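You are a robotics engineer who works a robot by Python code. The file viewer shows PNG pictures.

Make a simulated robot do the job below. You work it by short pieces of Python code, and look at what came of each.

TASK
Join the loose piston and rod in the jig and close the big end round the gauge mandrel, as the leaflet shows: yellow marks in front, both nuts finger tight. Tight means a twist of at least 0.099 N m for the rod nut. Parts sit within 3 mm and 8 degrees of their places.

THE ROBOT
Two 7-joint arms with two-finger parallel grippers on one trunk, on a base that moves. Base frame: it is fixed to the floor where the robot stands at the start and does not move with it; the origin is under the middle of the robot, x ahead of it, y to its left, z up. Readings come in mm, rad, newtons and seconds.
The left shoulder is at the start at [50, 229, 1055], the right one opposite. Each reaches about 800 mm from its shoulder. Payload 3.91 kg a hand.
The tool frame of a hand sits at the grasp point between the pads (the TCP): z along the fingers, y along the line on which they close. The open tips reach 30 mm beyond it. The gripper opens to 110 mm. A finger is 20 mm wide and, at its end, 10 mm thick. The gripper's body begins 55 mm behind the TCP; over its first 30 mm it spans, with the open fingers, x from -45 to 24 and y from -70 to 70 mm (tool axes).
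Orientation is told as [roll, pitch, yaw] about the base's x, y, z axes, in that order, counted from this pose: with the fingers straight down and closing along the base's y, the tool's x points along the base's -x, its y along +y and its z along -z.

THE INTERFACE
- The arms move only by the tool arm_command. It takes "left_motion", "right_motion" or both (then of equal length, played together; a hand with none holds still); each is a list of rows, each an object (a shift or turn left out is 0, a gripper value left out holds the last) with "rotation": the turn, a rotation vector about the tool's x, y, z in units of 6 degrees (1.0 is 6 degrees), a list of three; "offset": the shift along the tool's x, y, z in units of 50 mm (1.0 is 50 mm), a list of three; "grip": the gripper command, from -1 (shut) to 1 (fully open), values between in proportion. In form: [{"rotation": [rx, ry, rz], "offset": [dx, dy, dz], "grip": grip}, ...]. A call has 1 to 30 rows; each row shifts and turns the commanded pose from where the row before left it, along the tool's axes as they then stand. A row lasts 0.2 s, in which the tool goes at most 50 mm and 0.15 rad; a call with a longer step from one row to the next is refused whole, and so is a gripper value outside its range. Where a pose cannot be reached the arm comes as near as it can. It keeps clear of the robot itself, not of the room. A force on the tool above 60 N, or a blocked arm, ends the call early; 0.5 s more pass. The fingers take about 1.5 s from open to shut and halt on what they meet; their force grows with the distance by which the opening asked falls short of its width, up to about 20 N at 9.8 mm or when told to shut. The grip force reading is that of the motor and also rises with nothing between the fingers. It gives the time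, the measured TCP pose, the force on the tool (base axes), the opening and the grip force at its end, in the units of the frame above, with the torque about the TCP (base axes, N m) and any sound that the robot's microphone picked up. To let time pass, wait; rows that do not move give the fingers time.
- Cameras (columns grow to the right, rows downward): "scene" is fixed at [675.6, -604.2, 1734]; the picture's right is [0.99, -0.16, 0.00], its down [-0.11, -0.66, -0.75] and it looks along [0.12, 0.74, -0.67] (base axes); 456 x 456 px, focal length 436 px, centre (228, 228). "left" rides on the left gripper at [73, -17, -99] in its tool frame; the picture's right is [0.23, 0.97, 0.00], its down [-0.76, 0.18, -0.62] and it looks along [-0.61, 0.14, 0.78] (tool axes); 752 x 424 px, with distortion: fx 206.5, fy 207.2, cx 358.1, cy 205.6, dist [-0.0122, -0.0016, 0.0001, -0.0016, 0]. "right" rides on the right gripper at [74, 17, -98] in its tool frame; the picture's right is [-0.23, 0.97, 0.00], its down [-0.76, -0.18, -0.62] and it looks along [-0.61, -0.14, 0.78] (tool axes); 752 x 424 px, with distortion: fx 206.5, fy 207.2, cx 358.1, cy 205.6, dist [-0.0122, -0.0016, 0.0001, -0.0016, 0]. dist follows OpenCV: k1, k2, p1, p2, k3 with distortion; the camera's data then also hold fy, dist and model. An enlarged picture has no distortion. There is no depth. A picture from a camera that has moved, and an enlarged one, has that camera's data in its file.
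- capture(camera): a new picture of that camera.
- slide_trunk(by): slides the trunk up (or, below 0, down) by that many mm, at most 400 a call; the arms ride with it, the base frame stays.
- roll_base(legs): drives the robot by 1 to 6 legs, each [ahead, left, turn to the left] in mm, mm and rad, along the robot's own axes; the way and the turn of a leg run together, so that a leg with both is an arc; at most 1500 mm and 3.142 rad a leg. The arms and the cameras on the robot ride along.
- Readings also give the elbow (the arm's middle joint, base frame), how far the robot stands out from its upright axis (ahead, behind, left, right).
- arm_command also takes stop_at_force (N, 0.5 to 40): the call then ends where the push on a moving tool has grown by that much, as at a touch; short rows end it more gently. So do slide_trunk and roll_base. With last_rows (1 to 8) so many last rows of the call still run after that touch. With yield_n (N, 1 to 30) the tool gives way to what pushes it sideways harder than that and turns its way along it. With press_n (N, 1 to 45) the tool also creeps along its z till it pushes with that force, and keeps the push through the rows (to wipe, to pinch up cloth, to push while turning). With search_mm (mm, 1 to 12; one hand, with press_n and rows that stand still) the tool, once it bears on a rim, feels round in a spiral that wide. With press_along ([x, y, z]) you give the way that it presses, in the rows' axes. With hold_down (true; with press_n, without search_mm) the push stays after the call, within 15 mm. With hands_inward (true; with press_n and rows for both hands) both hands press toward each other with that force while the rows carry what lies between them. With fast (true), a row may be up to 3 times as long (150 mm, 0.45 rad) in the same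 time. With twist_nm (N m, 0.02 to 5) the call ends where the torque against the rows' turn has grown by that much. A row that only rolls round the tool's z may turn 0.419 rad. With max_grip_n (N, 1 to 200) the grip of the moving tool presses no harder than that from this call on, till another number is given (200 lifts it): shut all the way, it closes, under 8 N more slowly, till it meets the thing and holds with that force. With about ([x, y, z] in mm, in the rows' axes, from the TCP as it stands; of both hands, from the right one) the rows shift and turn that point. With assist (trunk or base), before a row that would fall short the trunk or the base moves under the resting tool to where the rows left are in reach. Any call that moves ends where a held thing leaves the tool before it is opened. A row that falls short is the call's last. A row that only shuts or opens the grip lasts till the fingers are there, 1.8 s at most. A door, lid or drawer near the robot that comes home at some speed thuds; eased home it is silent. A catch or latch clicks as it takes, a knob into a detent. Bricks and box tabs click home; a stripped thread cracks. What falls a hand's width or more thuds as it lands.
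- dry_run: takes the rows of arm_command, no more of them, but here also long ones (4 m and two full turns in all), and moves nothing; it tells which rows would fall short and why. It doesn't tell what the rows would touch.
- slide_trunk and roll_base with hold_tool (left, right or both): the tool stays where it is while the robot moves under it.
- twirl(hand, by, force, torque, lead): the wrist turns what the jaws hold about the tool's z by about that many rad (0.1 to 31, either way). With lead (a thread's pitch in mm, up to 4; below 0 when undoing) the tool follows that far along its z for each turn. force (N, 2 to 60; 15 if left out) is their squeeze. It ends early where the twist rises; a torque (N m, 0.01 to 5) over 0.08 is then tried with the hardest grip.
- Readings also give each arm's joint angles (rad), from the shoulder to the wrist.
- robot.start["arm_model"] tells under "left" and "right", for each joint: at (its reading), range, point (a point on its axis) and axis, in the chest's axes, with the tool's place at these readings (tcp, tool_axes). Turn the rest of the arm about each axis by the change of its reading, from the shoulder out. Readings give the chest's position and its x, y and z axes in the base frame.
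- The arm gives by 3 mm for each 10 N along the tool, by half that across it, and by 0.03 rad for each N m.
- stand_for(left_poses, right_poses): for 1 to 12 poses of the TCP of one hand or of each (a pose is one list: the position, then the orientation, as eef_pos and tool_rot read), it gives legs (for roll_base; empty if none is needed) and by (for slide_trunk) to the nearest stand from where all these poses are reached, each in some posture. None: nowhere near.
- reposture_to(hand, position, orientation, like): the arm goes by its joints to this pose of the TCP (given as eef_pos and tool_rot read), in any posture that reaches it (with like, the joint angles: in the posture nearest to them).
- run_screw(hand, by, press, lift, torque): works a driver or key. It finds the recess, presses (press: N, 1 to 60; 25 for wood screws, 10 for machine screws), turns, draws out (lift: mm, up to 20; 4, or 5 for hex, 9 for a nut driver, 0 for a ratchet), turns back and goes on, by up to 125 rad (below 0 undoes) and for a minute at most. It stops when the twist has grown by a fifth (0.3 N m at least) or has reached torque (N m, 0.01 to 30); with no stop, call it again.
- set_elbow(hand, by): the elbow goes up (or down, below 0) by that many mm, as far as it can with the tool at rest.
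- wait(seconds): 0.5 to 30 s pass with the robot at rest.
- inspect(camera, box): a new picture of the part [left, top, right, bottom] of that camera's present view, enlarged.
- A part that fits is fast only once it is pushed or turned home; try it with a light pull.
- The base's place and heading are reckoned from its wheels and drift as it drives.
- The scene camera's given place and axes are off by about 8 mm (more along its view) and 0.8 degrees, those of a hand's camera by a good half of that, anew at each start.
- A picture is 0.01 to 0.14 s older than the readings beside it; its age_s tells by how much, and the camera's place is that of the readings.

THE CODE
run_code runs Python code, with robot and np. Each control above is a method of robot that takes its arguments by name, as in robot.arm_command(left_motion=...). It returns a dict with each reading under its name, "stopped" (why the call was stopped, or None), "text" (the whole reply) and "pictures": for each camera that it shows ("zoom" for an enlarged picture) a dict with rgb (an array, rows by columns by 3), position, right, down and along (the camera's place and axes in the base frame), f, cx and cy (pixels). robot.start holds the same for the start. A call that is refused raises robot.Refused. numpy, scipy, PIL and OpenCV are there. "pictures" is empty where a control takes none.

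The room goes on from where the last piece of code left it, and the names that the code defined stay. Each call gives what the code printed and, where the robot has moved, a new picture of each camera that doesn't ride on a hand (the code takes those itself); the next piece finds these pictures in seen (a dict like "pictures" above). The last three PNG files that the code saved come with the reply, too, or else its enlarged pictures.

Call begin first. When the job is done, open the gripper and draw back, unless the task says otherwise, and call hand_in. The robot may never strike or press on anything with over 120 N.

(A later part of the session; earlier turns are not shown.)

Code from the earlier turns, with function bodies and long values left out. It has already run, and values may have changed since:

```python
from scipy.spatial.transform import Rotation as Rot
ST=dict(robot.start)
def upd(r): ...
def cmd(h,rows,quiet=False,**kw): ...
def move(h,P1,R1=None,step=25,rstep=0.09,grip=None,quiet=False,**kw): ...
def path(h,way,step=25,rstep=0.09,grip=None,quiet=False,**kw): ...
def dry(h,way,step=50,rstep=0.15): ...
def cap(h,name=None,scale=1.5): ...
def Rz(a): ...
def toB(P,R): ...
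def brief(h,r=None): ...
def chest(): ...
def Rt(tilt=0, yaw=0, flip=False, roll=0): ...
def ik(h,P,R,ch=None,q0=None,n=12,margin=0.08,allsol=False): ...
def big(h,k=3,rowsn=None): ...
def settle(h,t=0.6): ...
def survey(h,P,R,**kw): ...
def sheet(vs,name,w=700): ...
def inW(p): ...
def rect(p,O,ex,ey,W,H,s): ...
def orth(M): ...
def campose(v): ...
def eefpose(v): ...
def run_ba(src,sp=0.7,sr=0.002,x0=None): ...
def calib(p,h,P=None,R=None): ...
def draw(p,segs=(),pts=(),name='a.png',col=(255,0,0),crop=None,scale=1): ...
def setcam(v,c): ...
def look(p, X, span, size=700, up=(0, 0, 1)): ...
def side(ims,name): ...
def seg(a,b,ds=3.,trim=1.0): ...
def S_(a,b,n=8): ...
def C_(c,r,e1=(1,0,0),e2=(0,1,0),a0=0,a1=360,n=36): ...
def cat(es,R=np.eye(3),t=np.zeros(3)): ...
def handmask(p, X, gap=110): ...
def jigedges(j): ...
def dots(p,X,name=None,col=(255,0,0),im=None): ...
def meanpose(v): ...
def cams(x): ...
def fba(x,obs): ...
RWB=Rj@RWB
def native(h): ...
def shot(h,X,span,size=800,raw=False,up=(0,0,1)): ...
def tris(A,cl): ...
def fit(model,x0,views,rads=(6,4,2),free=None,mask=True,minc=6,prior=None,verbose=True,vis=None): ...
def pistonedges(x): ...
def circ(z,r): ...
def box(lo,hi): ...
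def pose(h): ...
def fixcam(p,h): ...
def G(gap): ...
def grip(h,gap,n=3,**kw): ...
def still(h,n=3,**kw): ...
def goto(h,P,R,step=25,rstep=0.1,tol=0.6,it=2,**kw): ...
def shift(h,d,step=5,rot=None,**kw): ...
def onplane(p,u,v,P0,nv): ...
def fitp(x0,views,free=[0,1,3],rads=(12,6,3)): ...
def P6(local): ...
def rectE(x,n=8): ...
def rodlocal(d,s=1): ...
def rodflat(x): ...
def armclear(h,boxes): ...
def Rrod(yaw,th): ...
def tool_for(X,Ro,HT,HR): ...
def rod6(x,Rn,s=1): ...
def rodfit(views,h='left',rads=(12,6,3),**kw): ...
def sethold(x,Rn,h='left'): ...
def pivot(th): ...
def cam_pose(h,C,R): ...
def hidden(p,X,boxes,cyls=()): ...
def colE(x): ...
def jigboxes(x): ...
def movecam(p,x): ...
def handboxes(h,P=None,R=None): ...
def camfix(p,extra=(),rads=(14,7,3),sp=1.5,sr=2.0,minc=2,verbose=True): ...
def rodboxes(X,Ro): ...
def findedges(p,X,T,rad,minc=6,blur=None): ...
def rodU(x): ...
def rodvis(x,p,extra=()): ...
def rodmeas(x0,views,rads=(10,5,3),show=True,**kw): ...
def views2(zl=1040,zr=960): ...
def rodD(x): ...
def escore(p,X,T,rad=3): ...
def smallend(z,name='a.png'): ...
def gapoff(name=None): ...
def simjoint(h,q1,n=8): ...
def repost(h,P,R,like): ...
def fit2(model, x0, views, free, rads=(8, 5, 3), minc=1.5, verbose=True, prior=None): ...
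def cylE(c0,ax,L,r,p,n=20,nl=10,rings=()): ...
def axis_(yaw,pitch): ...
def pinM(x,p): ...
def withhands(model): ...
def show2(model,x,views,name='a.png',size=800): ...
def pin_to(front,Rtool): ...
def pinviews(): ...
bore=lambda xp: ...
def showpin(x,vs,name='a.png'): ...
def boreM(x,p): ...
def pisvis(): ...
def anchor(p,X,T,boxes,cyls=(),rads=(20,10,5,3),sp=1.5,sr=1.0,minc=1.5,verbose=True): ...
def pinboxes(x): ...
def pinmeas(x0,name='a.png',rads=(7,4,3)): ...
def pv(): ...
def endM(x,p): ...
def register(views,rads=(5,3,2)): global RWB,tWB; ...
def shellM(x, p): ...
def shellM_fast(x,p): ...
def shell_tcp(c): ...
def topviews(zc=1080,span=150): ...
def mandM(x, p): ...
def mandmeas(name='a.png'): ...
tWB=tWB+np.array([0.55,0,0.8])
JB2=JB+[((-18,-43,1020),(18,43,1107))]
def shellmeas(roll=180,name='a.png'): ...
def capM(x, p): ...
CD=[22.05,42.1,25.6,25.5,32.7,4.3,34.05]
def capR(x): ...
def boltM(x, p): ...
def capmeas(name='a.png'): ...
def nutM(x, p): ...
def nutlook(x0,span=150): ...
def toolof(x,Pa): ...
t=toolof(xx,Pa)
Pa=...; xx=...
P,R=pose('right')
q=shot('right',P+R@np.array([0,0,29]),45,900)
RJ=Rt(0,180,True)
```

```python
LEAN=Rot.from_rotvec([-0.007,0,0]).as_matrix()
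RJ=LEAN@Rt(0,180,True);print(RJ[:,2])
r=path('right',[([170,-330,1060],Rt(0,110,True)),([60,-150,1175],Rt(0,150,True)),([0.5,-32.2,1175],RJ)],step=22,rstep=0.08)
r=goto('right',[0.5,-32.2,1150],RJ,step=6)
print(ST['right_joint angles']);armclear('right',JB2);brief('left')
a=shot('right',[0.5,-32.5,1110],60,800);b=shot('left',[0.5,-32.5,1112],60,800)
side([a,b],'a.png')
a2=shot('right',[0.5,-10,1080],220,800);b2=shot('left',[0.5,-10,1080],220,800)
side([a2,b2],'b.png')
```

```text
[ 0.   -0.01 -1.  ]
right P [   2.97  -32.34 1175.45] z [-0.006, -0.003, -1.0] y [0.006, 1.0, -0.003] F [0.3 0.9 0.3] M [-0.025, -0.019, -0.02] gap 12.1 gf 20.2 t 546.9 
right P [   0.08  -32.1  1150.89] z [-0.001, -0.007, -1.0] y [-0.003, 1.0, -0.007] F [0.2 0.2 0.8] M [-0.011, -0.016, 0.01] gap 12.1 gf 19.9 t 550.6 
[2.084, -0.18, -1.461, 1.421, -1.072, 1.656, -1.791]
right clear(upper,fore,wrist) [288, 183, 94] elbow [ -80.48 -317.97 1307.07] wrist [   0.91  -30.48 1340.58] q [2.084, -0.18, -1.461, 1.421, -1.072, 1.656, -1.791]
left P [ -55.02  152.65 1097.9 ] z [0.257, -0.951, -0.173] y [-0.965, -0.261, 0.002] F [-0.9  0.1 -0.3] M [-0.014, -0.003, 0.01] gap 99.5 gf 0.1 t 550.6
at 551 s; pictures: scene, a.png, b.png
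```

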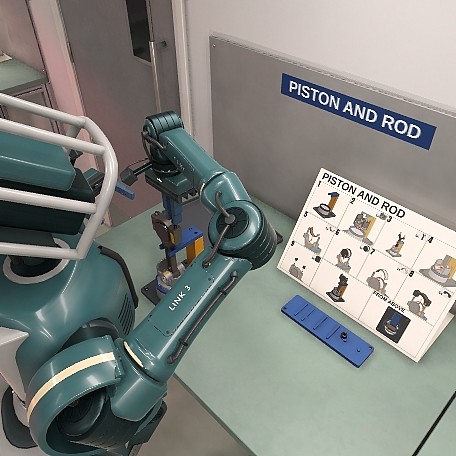

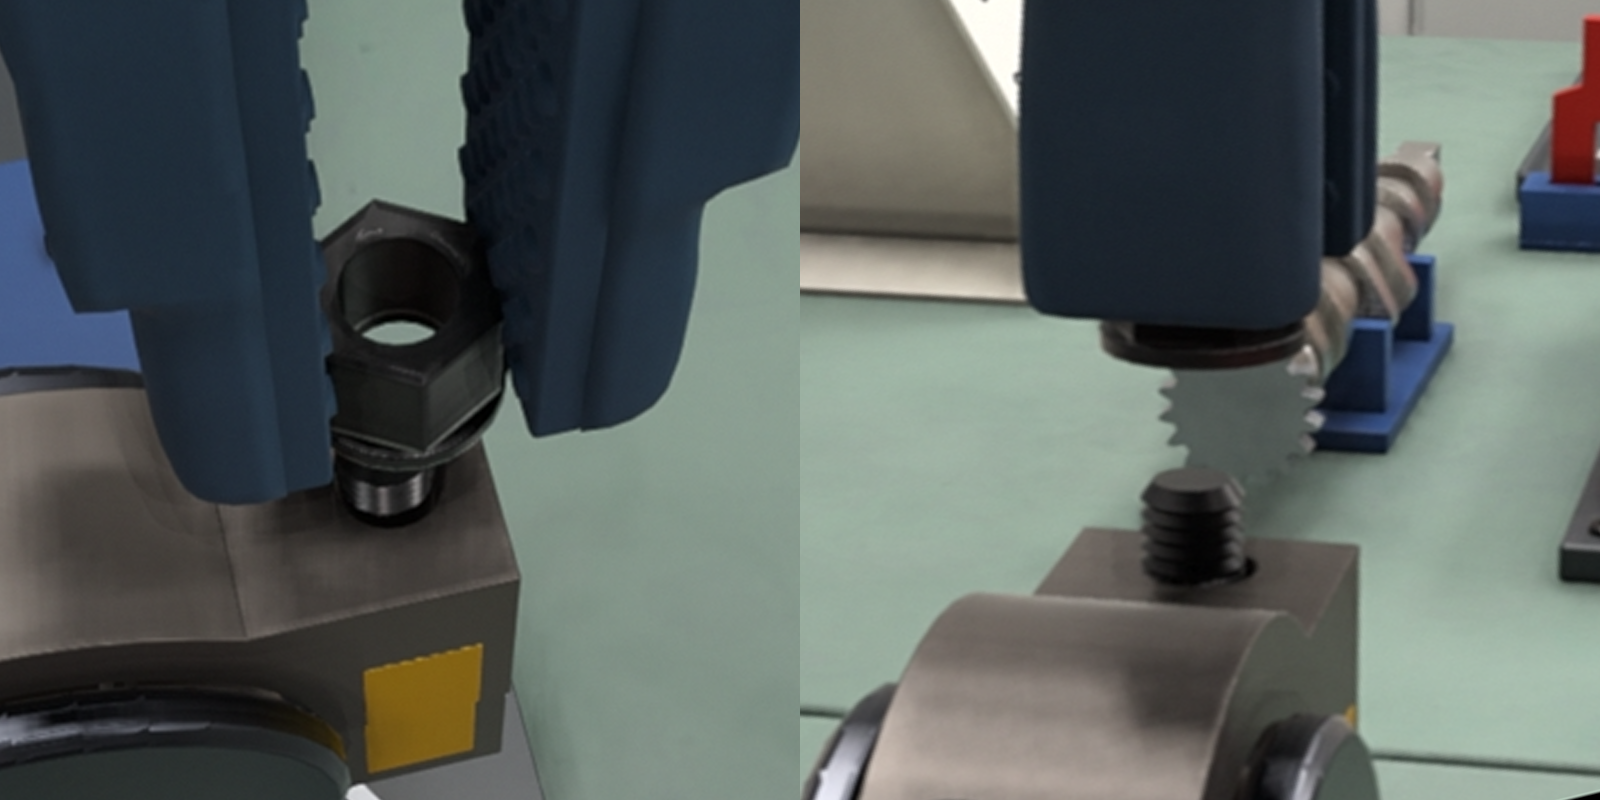

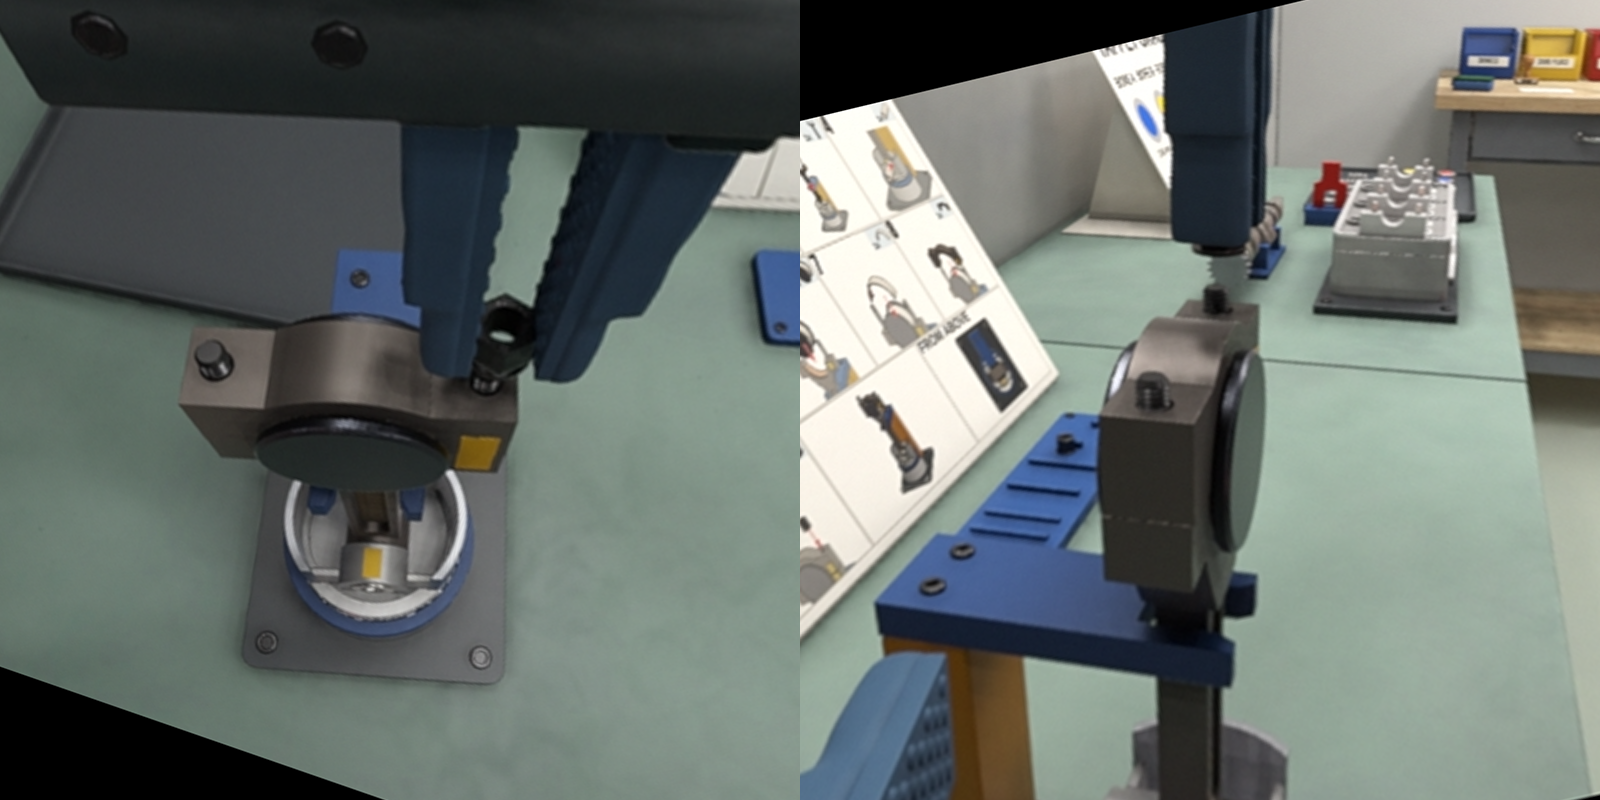

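```python
def flangeM(x,p):
    # x: centre of the nut's underside (3), radius
    c=np.array(x[:3],float);o=p['position']-c;a0=np.degrees(np.arctan2(o[1],o[0]))
    es=[C_(c,x[3],a0=a0-80,a1=a0+80,n=24)]
    for s in (1,-1):
        e=np.array([np.cos(np.radians(a0+88*s)),np.sin(np.radians(a0+88*s)),0])*x[3];es.append(S_(c+e+[0,0,0.1],c+e+[0,0,1.3],5))
    X,T=cat(es);return X,T,np.ones(len(X),bool)
def bolt1M(x,p):
    # x: tip centre (3), thread r, tip r, chamfer
    c=np.array(x[:3],float);o=p['position']-c;a0=np.degrees(np.arctan2(o[1],o[0]));es=[]
    for s in (1,-1):
        e=np.array([np.cos(np.radians(a0+88*s)),np.sin(np.radians(a0+88*s)),0])*x[3];es.append(S_(c+e+[0,0,-1.2],c+e+[0,0,-7.5],16))
    es.append(C_(c,x[4],a0=a0+110,a1=a0+250,n=8))
    X,T=cat(es);return X,T,np.ones(len(X),bool)
a=shot('right',[0.5,-10,1085],110,1000);b=shot('left',[0.5,-10,1090],110,1000)
XC0=[0.6,1.3,1072.2,0,0,-0.4]+list(CD)
xc=fit2(withhands(capM),XC0,[a,b],range(6),rads=(14,7,4))
xa=fit2(withhands(capM),list(xc),[a],range(3),rads=(7,4))
xb=fit2(withhands(capM),list(xc),[b],range(3),rads=(7,4))
show2(withhands(capM),xc,[a,b],'a.png')
a1=shot('right',[0.5,-32.5,1110],50,800);b1=shot('left',[0.5,-32.5,1110],50,800)
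P,R=pose('right');nb=P+R@np.array([0,0,36.0]);print('nut bottom by reading',nb)
fa=fit2(flangeM,list(nb)+[7.7],[a1],[0,1,3],rads=(12,6,4));fb=fit2(flangeM,list(nb)+[7.7],[b1],[0,2,3],rads=(20,8,4))
bb=fit2(bolt1M,[0.5,-32.5,1105.4,3.8,2.7],[b1],[0,2,3],rads=(20,10,6))
side([dots(a1,flangeM(fa,a1)[0]),dots(b1,np.vstack([flangeM(fb,b1)[0],bolt1M(bb,b1)[0]]))],'b.png')
```

```text
fit [-0.13, 2.45, 1073.2, -0.21, 0.1, -0.75, 22.05, 42.1, 25.6, 25.5, 32.7, 4.3, 34.05] n 164 med 0.98
fit [0.0, 2.31, 1071.8, -0.21, 0.1, -0.75, 22.05, 42.1, 25.6, 25.5, 32.7, 4.3, 34.05] n 72 med 0.91
fit [0.01, 2.05, 1073.03, -0.21, 0.1, -0.75, 22.05, 42.1, 25.6, 25.5, 32.7, 4.3, 34.05] n 103 med 0.7
nut bottom by reading [   0.03  -32.35 1114.89]
fit [0.01, -32.33, 1114.89, 7.71] n 24 med 0.32
fit [-0.52, -32.35, 1115.01, 7.54] n 9 med 0.9
fit [1.03, -32.5, 1106.04, 3.79, 2.7] n 36 med 1.72
at 551 s; pictures: a.png, b.png
```

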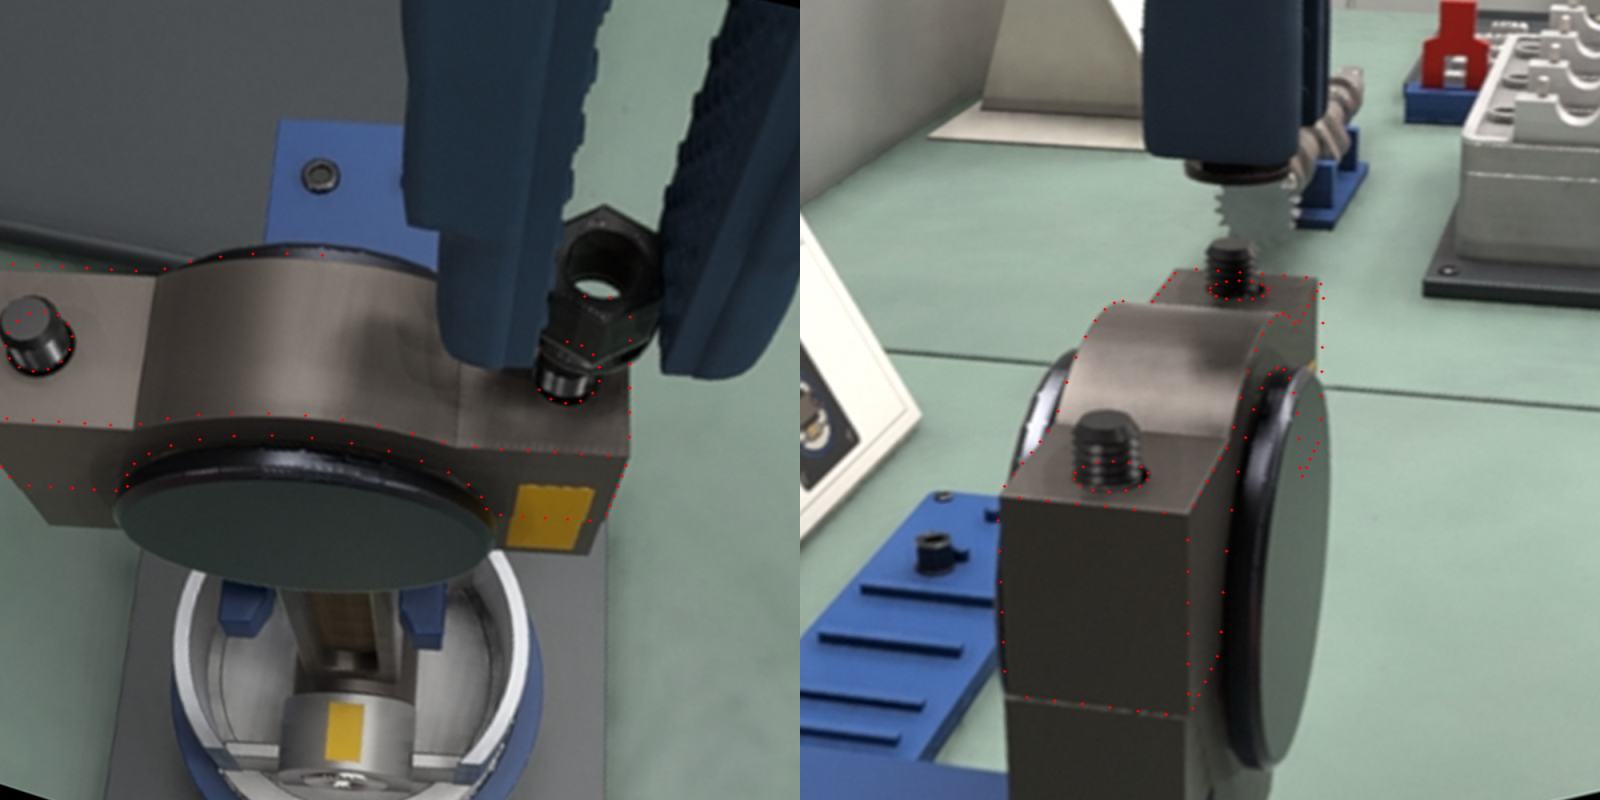

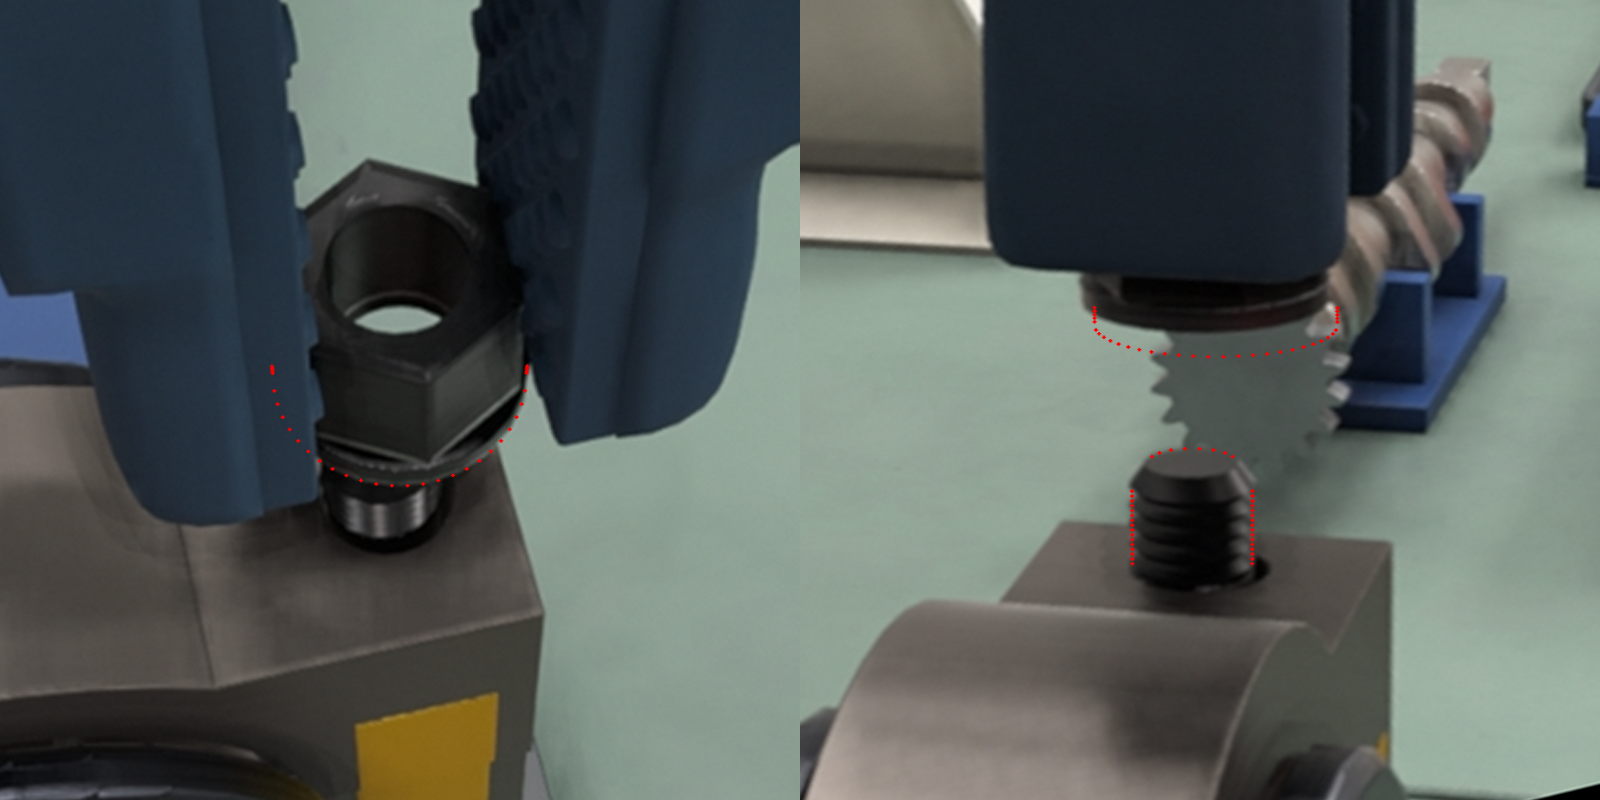

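```python
XCAP=list(xc);BOLT={'R':np.array([1.03,-32.5,1106.04]),'L':np.array([0.8,35.5,1106.0])}
def nutoff(sd,zn=36.0,name='a.png',dz0=1.2,usebolt=True):
    global XCAP
    B=BOLT[sd];sg=-1 if sd=='R' else 1
    a=shot('right',[0.5,sg*10,1085],110,1000)
    xa=fit2(withhands(capM),XCAP,[a],range(3),rads=(16,8,4),verbose=False)
    Rc=Rz(np.radians(xa[3]))@Rot.from_euler('y',-xa[4],degrees=True).as_matrix()@Rot.from_euler('x',xa[5],degrees=True).as_matrix()
    Br=xa[:3]+Rc@np.array([0.5,sg*34.05,33.2])
    P,R=pose('right');nb=P+R@np.array([0,0,zn])
    a1=shot('right',B+[0,0,3],45,800);b1=shot('left',B+[0,0,3],45,800)
    e1=np.cross(nb-a1['position'],[0,0,1.]);e1/=np.linalg.norm(e1);e2=np.cross(B-b1['position'],[0,0,1.]);e2/=np.linalg.norm(e2)
    best=None
    for dz in (dz0,dz0-1,dz0+1):
        f=fit2(flangeM,list(nb+[0,0,dz])+[7.75],[b1],[0,2],rads=(20,8,4),verbose=False)
        X,T,v=flangeM(f,b1);ok,uv,nn=findedges(b1,X,T,3,1.5);sc=ok.sum()
        if best is None or sc>best[0]: best=(sc,f)
    fb=best[1]
    bb=fit2(bolt1M,list(B)+[3.79,2.7],[b1],[0,2],rads=(20,10,6),verbose=False) if usebolt else np.r_[B,3.79,2.7]
    d=np.linalg.solve(np.array([e1[:2],e2[:2]]),[e1@(Br-nb),e2@(bb[:3]-fb[:3])])
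    out=np.r_[d,bb[2]-fb[2]]
    print('bolt-nut',out.round(2),'| right cam',(Br-nb).round(2),'| left: bolt',bb[:3].round(2),'nut',fb[:3].round(2),'n',best[0])
    side([dots(a1,cat([C_(Br+[0,0,-7.5],3.9,n=24)])[0]),dots(b1,np.vstack([flangeM(fb,b1)[0],bolt1M(bb,b1)[0]]))],name)
    return out
d=nutoff('R')
P,R=pose('right');move('right',P+[d[0],d[1],d[2]+3.5],RJ,step=2);settle('right',0.5)
d=nutoff('R')
```

```text
bolt-nut [  0.62   0.95 -10.52] | right cam [ 0.36  1.01 -9.67] | left: bolt [   1.1   -32.5  1106.02] nut [   0.24  -32.35 1116.54] n 31
right P [   0.79  -31.1  1143.8 ] z [-0.002, -0.007, -1.0] y [0.005, 1.0, -0.007] F [ 0.1  0.7 -0.4] M [-0.006, -0.008, 0.01] gap 12.1 gf 19.7 t 551.7 
bolt-nut [-0.43 -0.39 -3.41] | right cam [-0.3  -0.42 -2.2 ] | left: bolt [   1.13  -32.5  1106.07] nut [   1.41  -31.39 1109.48] n 29
at 552 s; pictures: scene, a.png
```

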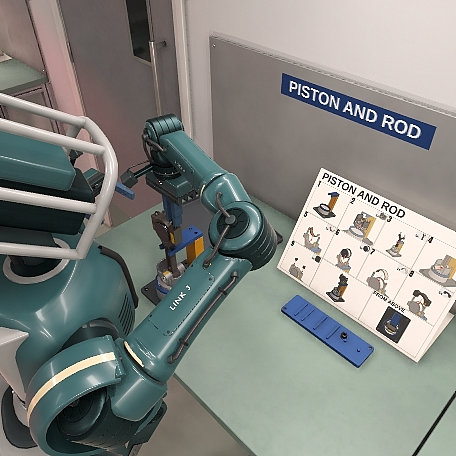

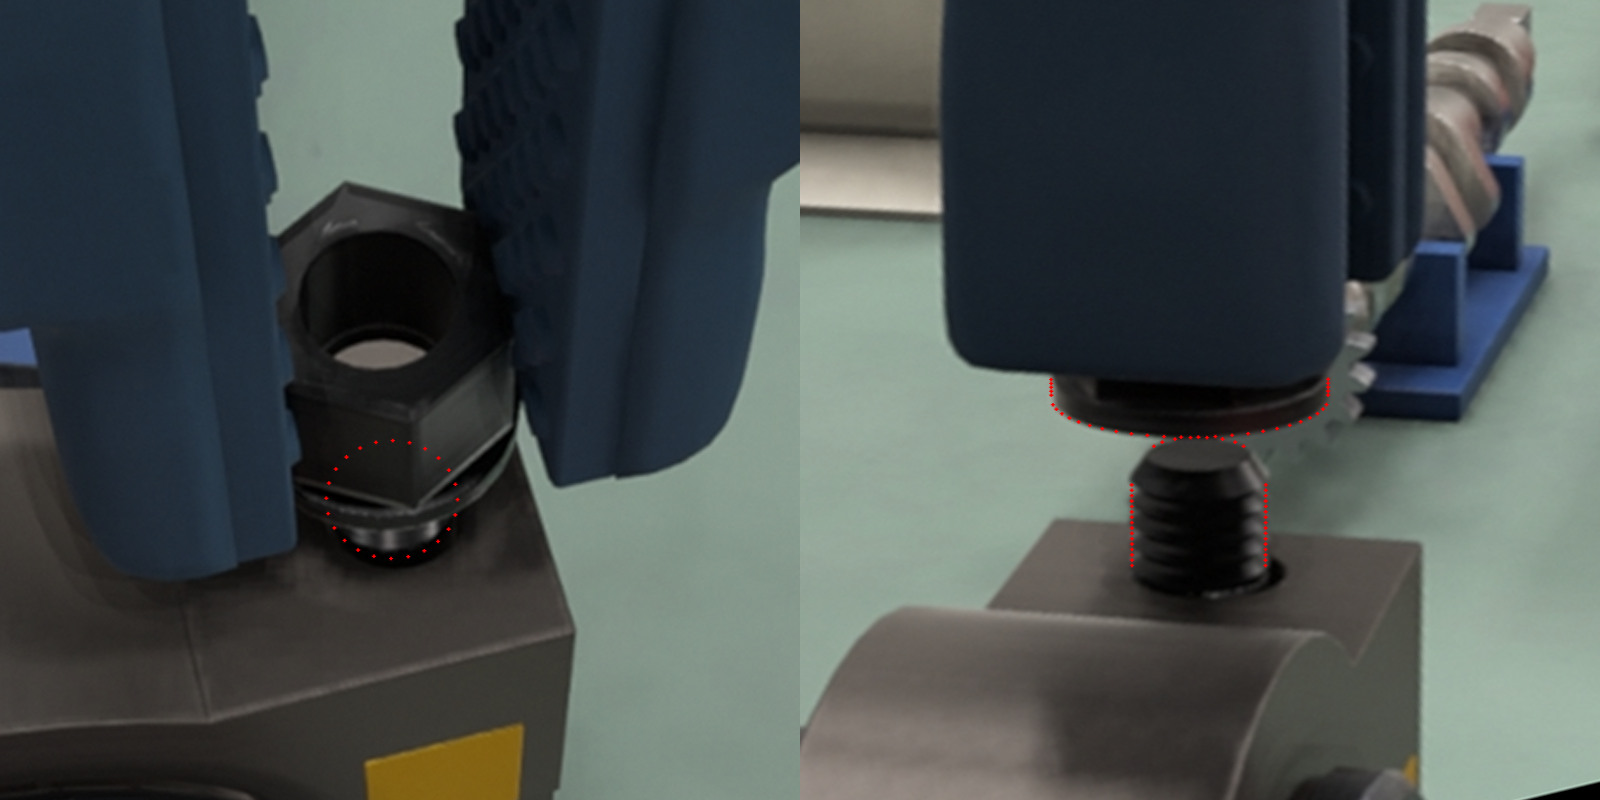

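```python
P,R=pose('right');z_tip_R=P[2]+d[2]   # TCP height with the nut's underside level with the bolt's tip
r=path('right',[(P+[d[0],d[1],-1.5],RJ),(P+[d[0],d[1]-0.05,-9],RJ)],step=0.5,stop_at_force=3)
settle('right',0.7);brief('right')
print('depth on bolt',round(z_tip_R-pose('right')[0][2],2))
d=nutoff('R',usebolt=False)
```

```text
right P [   0.29  -31.55 1138.74] z [-0.003, -0.005, -1.0] y [0.005, 1.0, -0.005] F [-0.7 -0.7  0.7] M [-0.001, -0.036, -0.02] gap 12.1 gf 20.0 t 555.8 STOP:stopped in row 16 (right hand): the force on the tool changed by as much as was asked; the commanded pose now lies on the row's line, as far along as the tool got
   | stopped in row 16 (right hand): the force on the tool changed by as much as was asked; the commanded pose now lies on the row's line, as far along as the tool got
right P [   0.36  -31.53 1138.79] z [-0.003, -0.005, -1.0] y [0.005, 1.0, -0.005] F [ 1.4 -0.5  0.2] M [-0.008, 0.006, 0.0] gap 12.1 gf 20.3 t 556.5 
depth on bolt 1.61
bolt-nut [0.36 0.35 1.97] | right cam [0.67 0.27 2.78] | left: bolt [   1.03  -32.5  1106.04] nut [   0.42  -31.71 1104.07] n 28
at 557 s; pictures: scene, a.png
```

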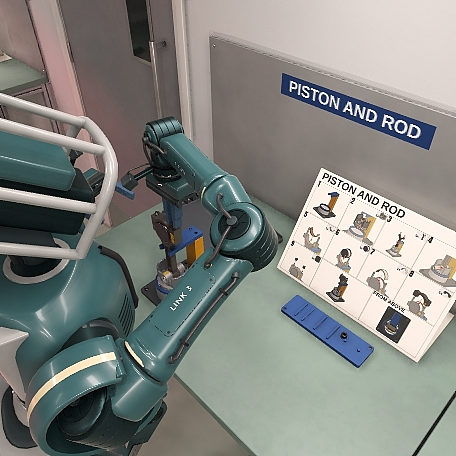

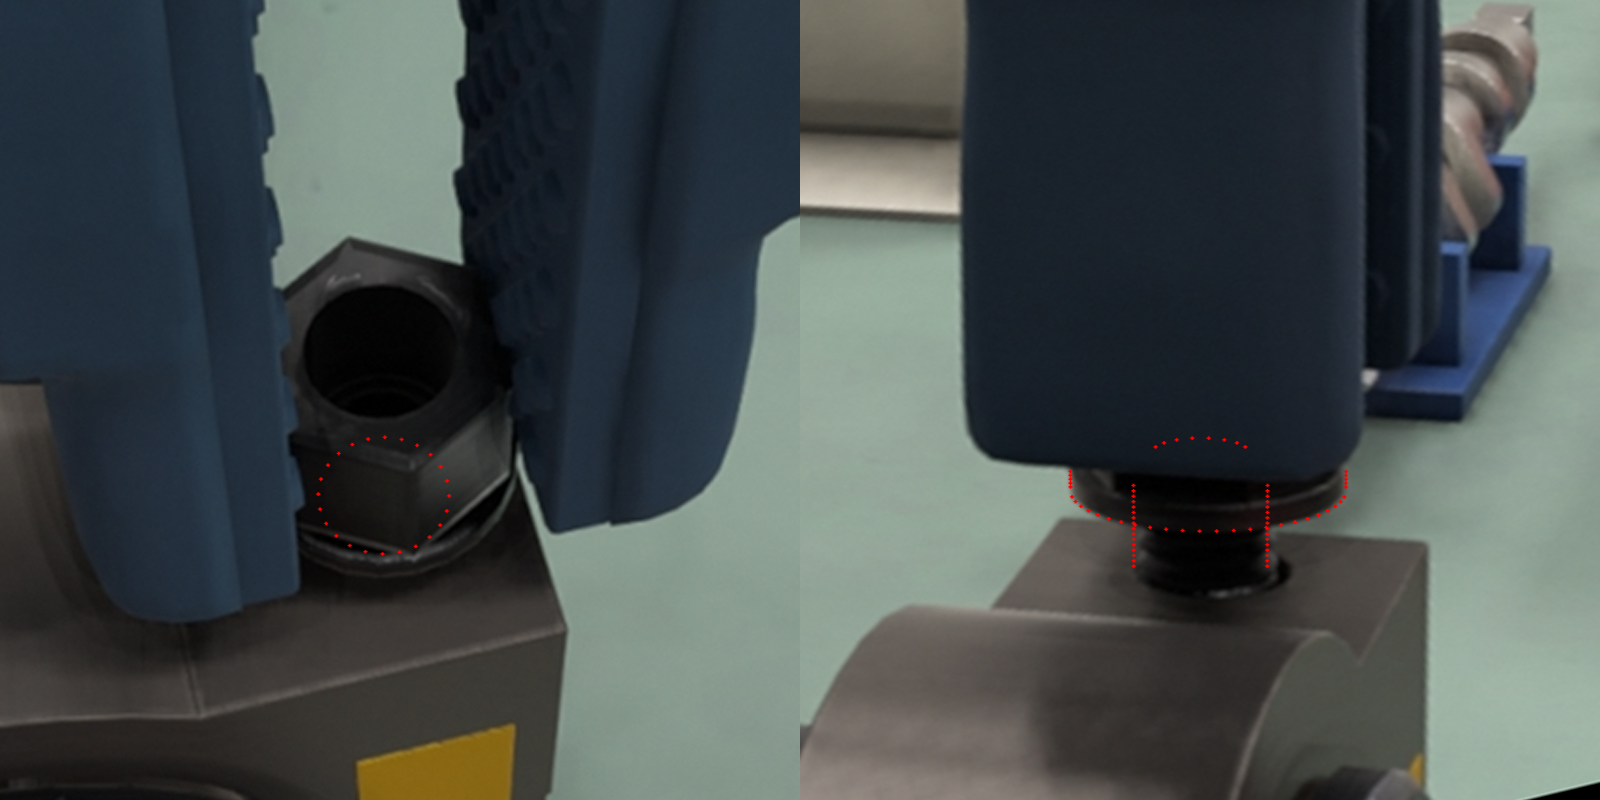

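```python
def roll(ang,per=0.2,lead=1.25,**kw):
    n=int(np.ceil(abs(ang)/per));a=ang/n
    rows=[{'rotation':[0,0,float(a/np.radians(6))],'offset':[0,0,float(lead*a/2/np.pi/50)]}]*n
    r=cmd('right',rows,**kw);print('j',ST['right_joint angles']);return r
r=roll(np.pi/2,press_n=3,twist_nm=0.12)
settle('right',0.5);brief('right')
def nutz(sd,z0,name='a.png'):
    B=BOLT[sd];b1=shot('left',B+[0,0,0],45,800);best=None
    for dz in (0,-0.7,0.7,-1.4,1.4):
        f=fit2(flangeM,[B[0],B[1],z0+dz,7.75],[b1],[0,2],rads=(14,7,4),verbose=False)
        X,T,v=flangeM(f,b1);ok,uv,nn=findedges(b1,X,T,2,1.5);sc=ok.sum()
        if best is None or sc>best[0]: best=(sc,f)
    a1=shot('right',B+[0,0,0],45,800)
    print('nut underside (left cam)',best[1][:3].round(2),'n',best[0])
    side([a1,dots(b1,flangeM(best[1],b1)[0][::2])],name);return best[1]
f=nutz('R',1103.3)
```

```text
right P [   0.51  -31.61 1138.7 ] z [0.002, -0.003, -1.0] y [1.0, -0.006, 0.002] F [-0.1 -0.9  2.9] M [0.016, -0.047, 0.02] gap 12.1 gf 20.4 t 558.6 
j [2.243, -0.178, -1.649, 1.445, -0.89, 1.48, -0.297]
right P [   0.57  -31.7  1138.7 ] z [0.001, -0.003, -1.0] y [1.0, -0.007, 0.001] F [ 0.3 -0.3  2.6] M [-0.011, -0.016, 0.0] gap 12.1 gf 20.0 t 559.1 
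nut underside (left cam) [   0.41  -32.5  1105.01] n 26
at 559 s; pictures: scene, a.png
```

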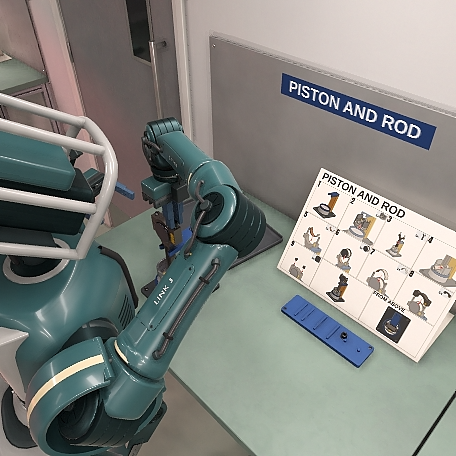

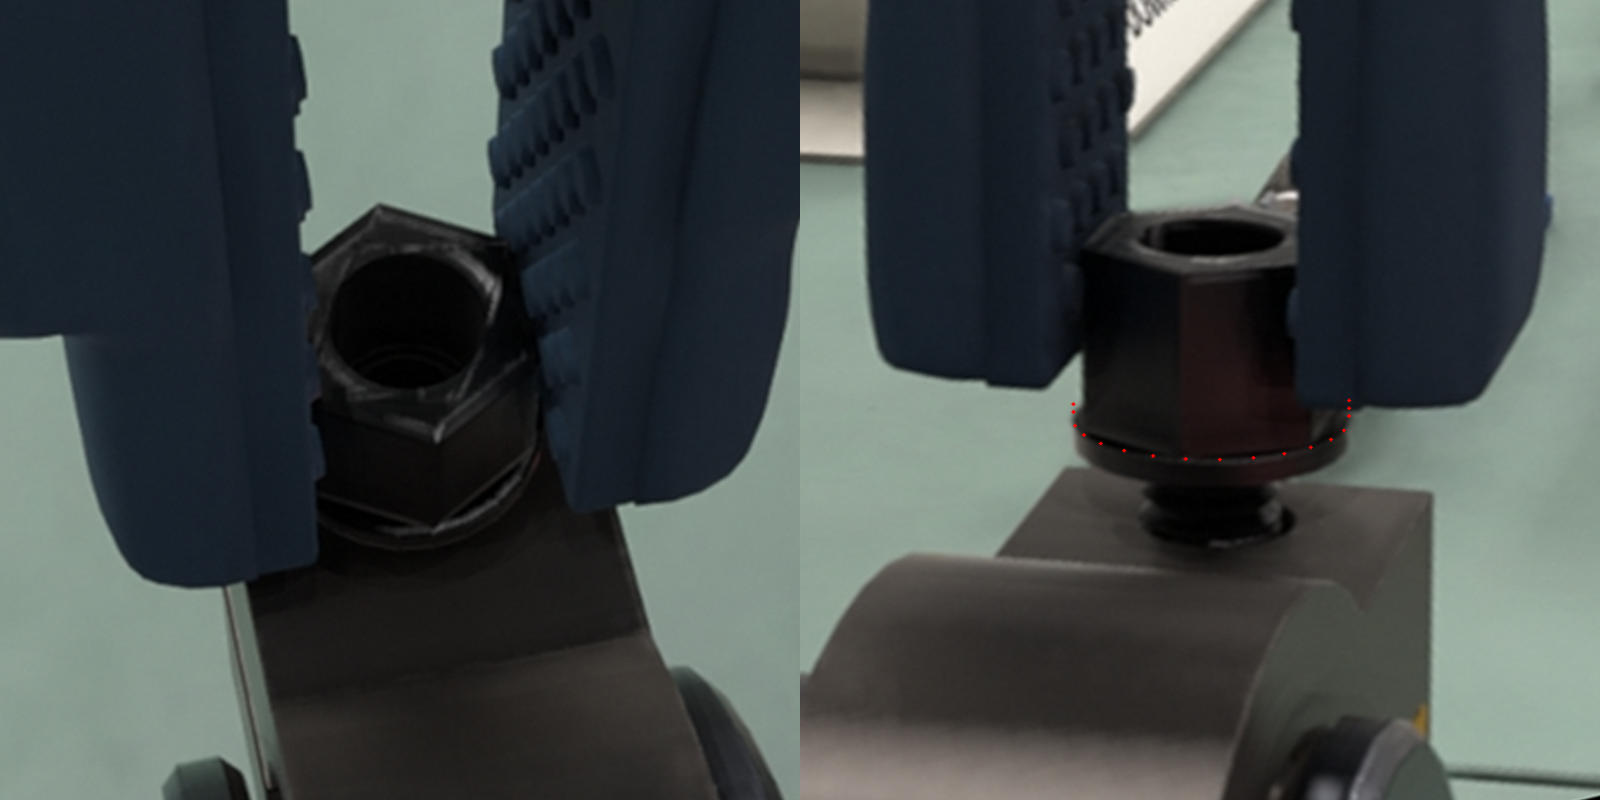

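```python
r=roll(2.9,press_n=3,twist_nm=0.12)
settle('right',0.5);brief('right')
def nutz(sd,z0,name='a.png'):
    B=BOLT[sd];b1=shot('left',B+[0,0,0],45,800);best=None
    for dz in (0,-0.7,0.7,-1.4,1.4):
        f=fit2(flangeM,[B[0],B[1],z0+dz,7.75],[b1],[0,2],rads=(10,6,4),verbose=False)
        X,T,v=flangeM(f,b1);ok,uv,nn=findedges(b1,X,T,2,1.5);sc=ok.sum();print('  cand',f[:3].round(2),sc)
        if best is None or sc-4*f[2]>best[0]: best=(sc-4*f[2],f)
    a1=shot('right',B+[0,0,0],45,800)
    print('nut underside (left cam)',best[1][:3].round(2))
    side([a1,dots(b1,flangeM(best[1],b1)[0][::2])],name);return best[1]
f=nutz('R',1103.3)
```

```text
right P [   1.08  -33.56 1137.02] z [-0.005, 0.005, -1.0] y [-0.961, -0.278, 0.003] F [0.8 0.5 0.9] M [0.022, -0.003, 0.01] gap 12.1 gf 19.6 t 562.8 STOP:stopped in row 15 (right hand): the arm was blocked (forearm on the robot's body); the commanded pose is now the measured one
   | the right forearm leant on something, up to 64 N / hardest press of base, trunk or arm so far: 62 N / stops so far: 1 / stopped in row 15 (right hand): the arm was blocked (forearm on the robot's body); the commanded pose is now the measured one
j [2.679, -0.304, -2.084, 1.449, -0.271, 1.218, 2.152]
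right P [   1.08  -33.56 1137.03] z [-0.005, 0.005, -1.0] y [-0.961, -0.278, 0.003] F [ 0.6 -0.5 -0.2] M [-0.037, -0.035, 0.01] gap 12.1 gf 19.9 t 563.3 
  cand [   1.05  -32.5  1103.05] 23
  cand [   1.06  -32.5  1103.05] 23
  cand [   0.9   -32.5  1104.57] 25
  cand [   1.1   -32.5  1101.78] 10
  cand [   0.9   -32.5  1104.57] 24
nut underside (left cam) [   1.06  -32.5  1103.05]
at 563 s; hardest press of base, trunk or arm so far: 62 N; pictures: scene, a.png
```

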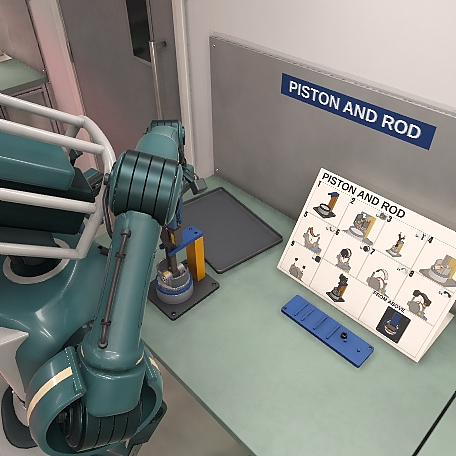

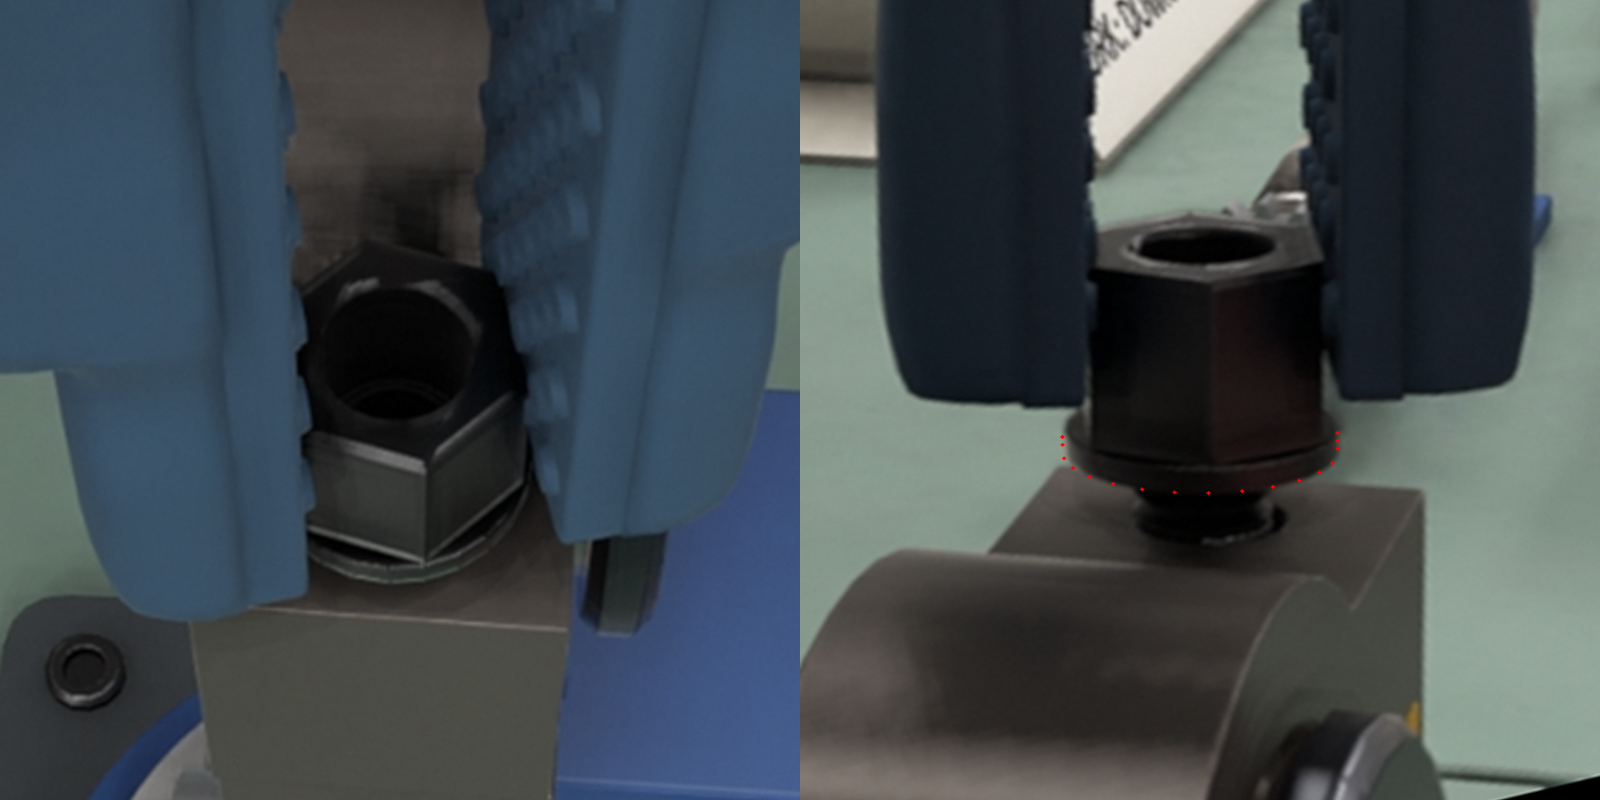

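```python
print(r['text'])
print('elbow W',RWB@np.array(ST['right_elbow'])+tWB if 'right_elbow' in ST else [k for k in ST])
r=grip('right',22,n=1)
r=upd(robot.set_elbow(hand='right',by=-60));brief('right',r);print(ST['right_joint angles'])
armclear('right',JB2)
f=nutz('R',1103.0)
```

```text
time_s: 562.8
left_eef_pos: [516.3, 256.6, 1098.1]
left_tool_rot: [0.007, 1.395, 2.448]
left_wrist_force: [0.0, -0.3, 0.4]
left_moment: [-0.02, -0.04, 0.0]
left_finger_gap: 99.5
left_finger_force: 0.0
left_joint angles: [1.614, 2.559, -1.698, 2.463, -0.281, 1.103, -1.522]
left_elbow: [105.5, 241.3, 1144.3]
right_eef_pos: [667.3, 135.5, 1136.9]
right_tool_rot: [0.003, -0.007, 2.458]
right_wrist_force: [0.4, 0.9, 0.9]
right_moment: [0.02, 0.01, 0.01]
right_finger_gap: 12.1
right_finger_force: 19.6
right_joint angles: [2.679, -0.304, -2.084, 1.449, -0.271, 1.218, 2.152]
right_elbow: [634.7, -153.2, 1412.6]
right joints allow a turn about the tool's z of: [0.0, -5.76]
the right forearm leant on something, up to 64 N
trunk travel left (down, up): [-378.0, 125.0]
robot x, y, heading: [419.1, -92.1, 0.307]
stands out: [367.0, 295.0, 515.0, 295.0]
chest position: [419.4, -93.1, 1156.8]
chest axes: [[0.9524, 0.3048, 0.0], [-0.3048, 0.9524, 0.0], [0.0, -0.0001, 1.0]]
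hardest press of base, trunk or arm so far: 62 N
stops so far: 1
stopped in row 15 (right hand): the arm was blocked (forearm on the robot's body); the commanded pose is now the measured one
elbow W [-190.85 -251.73 1413.  ]
right P [   1.15  -33.47 1136.77] z [-0.004, 0.005, -1.0] y [-0.961, -0.276, 0.003] F [-0.3 -0.6 -0.2] M [0.034, 0.013, 0.01] gap 22.4 gf 0.1 t 564.1 
   | the right forearm leant on something, up to 7 N / hardest press of base, trunk or arm so far: 62 N / stops so far: 1
right P [   0.69  -33.31 1137.15] z [-0.004, 0.006, -1.0] y [-0.961, -0.277, 0.003] F [-0.7  0.1 -0.2] M [0.008, -0.006, -0.03] gap 22.4 gf 0.1 t 565.4 
   | the right forearm leant on something, up to 6 N / hardest press of base, trunk or arm so far: 62 N / stops so far: 1
[2.288, -0.175, -1.702, 1.45, -0.824, 1.435, 2.517]
right clear(upper,fore,wrist) [312, 172, 80] elbow [-112.07 -309.9  1353.75] wrist [   2.17  -33.05 1327.29] q [2.288, -0.175, -1.702, 1.45, -0.824, 1.435, 2.517]
  cand [   0.61  -32.5  1102.77] 27
  cand [   0.61  -32.5  1102.77] 27
  cand [   0.67  -32.5  1104.28] 21
  cand [   1.16  -32.5  1101.6 ] 11
  cand [   0.82  -32.5  1104.27] 22
nut underside (left cam) [   0.61  -32.5  1102.77]
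at 565 s; hardest press of base, trunk or arm so far: 62 N; pictures: scene, a.png
```

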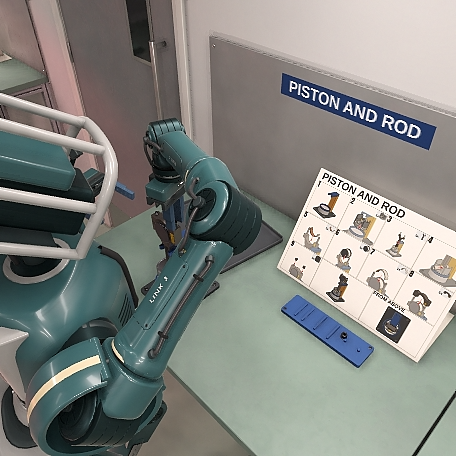

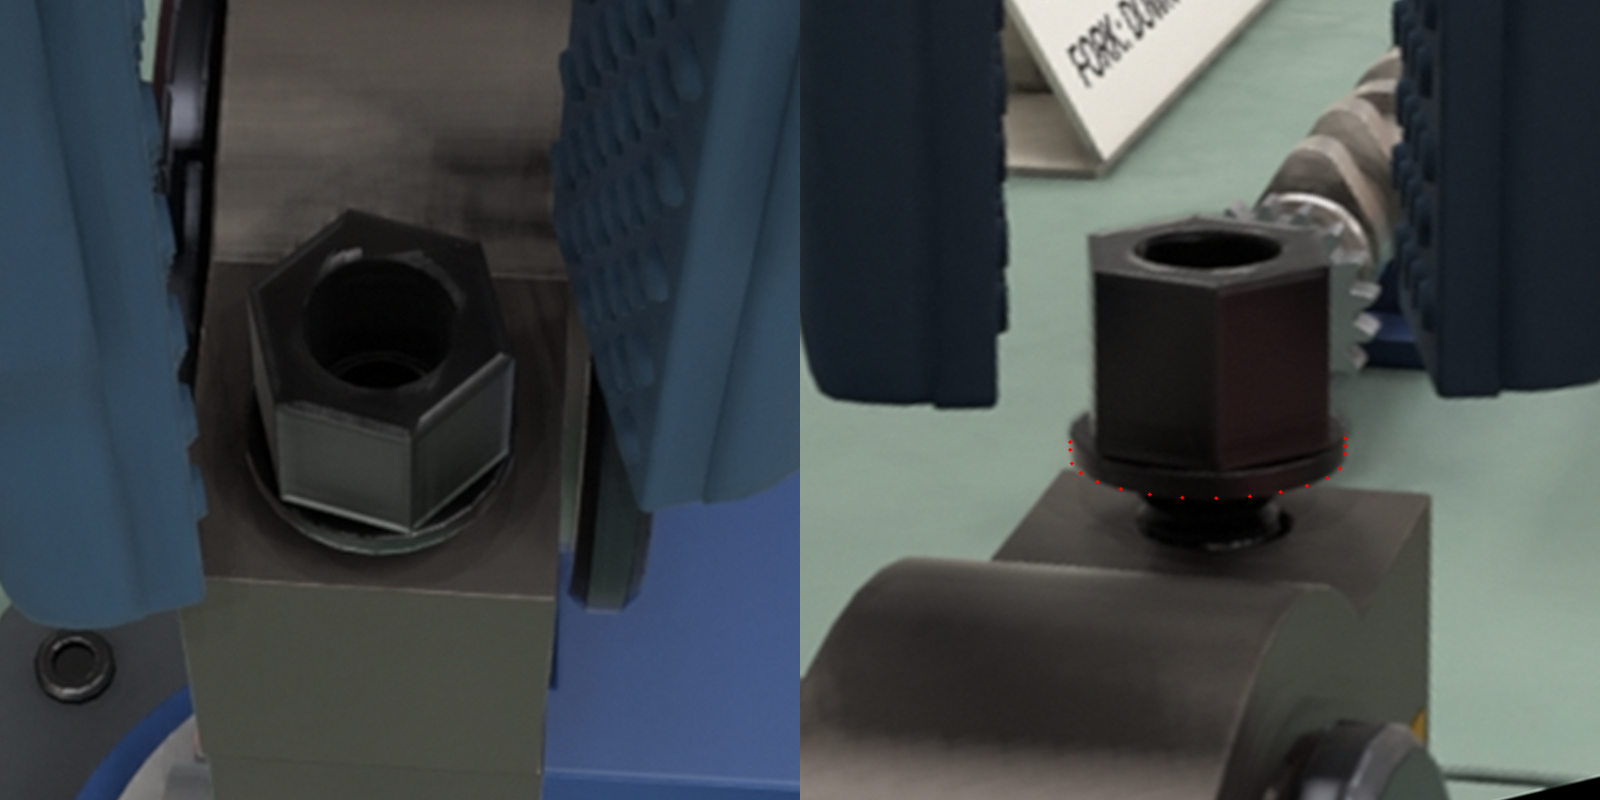

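```python
def elb(r=None):
    e=RWB@np.array(ST['right_elbow'])+tWB
    al=[l for l in r['text'].split('\n') if l.startswith('right joints allow')] if r else ''
    print('elbow',e.round(0),'j',ST['right_joint angles'],al)
r=settle('right',0.5);brief('right',r);elb(r)
P,R=pose('right')
rows=[{'rotation':[0,0,-2.0]}]*20
print(robot.dry_run(right_motion=rows)['text'])
r=cmd('right',rows[:10],stop_at_force=6);elb(r)
if not r['stopped']:
    r=cmd('right',rows[10:],stop_at_force=6);elb(r)
r=settle('right',0.5);brief('right',r);elb(r);armclear('right',JB2)
d=nutoff('R',usebolt=False)
```

```text
right P [   0.69  -33.08 1137.04] z [-0.005, 0.006, -1.0] y [-0.96, -0.278, 0.003] F [0.9 0.5 0.6] M [0.025, 0.019, -0.02] gap 22.4 gf 0.1 t 565.9 
   | hardest press of base, trunk or arm so far: 62 N / stops so far: 1
elbow [-116. -309. 1355.] j [2.29, -0.176, -1.703, 1.45, -0.822, 1.433, 2.515] []
every row is in reach
right P [   1.02  -33.44 1137.12] z [-0.004, 0.005, -1.0] y [0.723, -0.691, -0.007] F [1.1 0.9 0.8] M [-0.008, 0.006, 0.0] gap 22.4 gf 0.1 t 568.4 
   | hardest press of base, trunk or arm so far: 62 N / stops so far: 1
elbow [ -71. -323. 1290.] j [2.014, -0.176, -1.433, 1.45, -1.138, 1.667, 0.574] ["right joints allow a turn about the tool's z of: [2.793, -3.665]"]
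right P [   0.86  -33.63 1136.56] z [-0.004, 0.004, -1.0] y [0.23, 0.973, 0.003] F [-0.   0.5  0.1] M [0.003, 0.022, 0.01] gap 22.4 gf 0.1 t 570.9 
   | hardest press of base, trunk or arm so far: 62 N / stops so far: 1
elbow [ -65. -323. 1275.] j [1.948, -0.187, -1.372, 1.452, -1.208, 1.728, -1.499] ["right joints allow a turn about the tool's z of: [4.712, -1.571]"]
right P [   1.05  -33.96 1136.65] z [-0.005, 0.004, -1.0] y [0.235, 0.972, 0.003] F [ 0.6  0.  -0.7] M [0.006, 0.008, -0.04] gap 22.4 gf 0.0 t 571.4 
   | hardest press of base, trunk or arm so far: 62 N / stops so far: 1
elbow [ -65. -323. 1275.] j [1.948, -0.185, -1.372, 1.452, -1.208, 1.728, -1.496] []
right clear(upper,fore,wrist) [271, 166, 80] elbow [ -63.93 -321.59 1272.14] wrist [   2.59  -33.52 1326.8 ] q [1.948, -0.185, -1.372, 1.452, -1.208, 1.728, -1.496]
bolt-nut [-0.05  1.91  3.45] | right cam [-0.27  2.01  4.26] | left: bolt [   1.03  -32.5  1106.04] nut [   0.95  -33.82 1102.59] n 23
at 571 s; hardest press of base, trunk or arm so far: 62 N; pictures: scene, a.png
```

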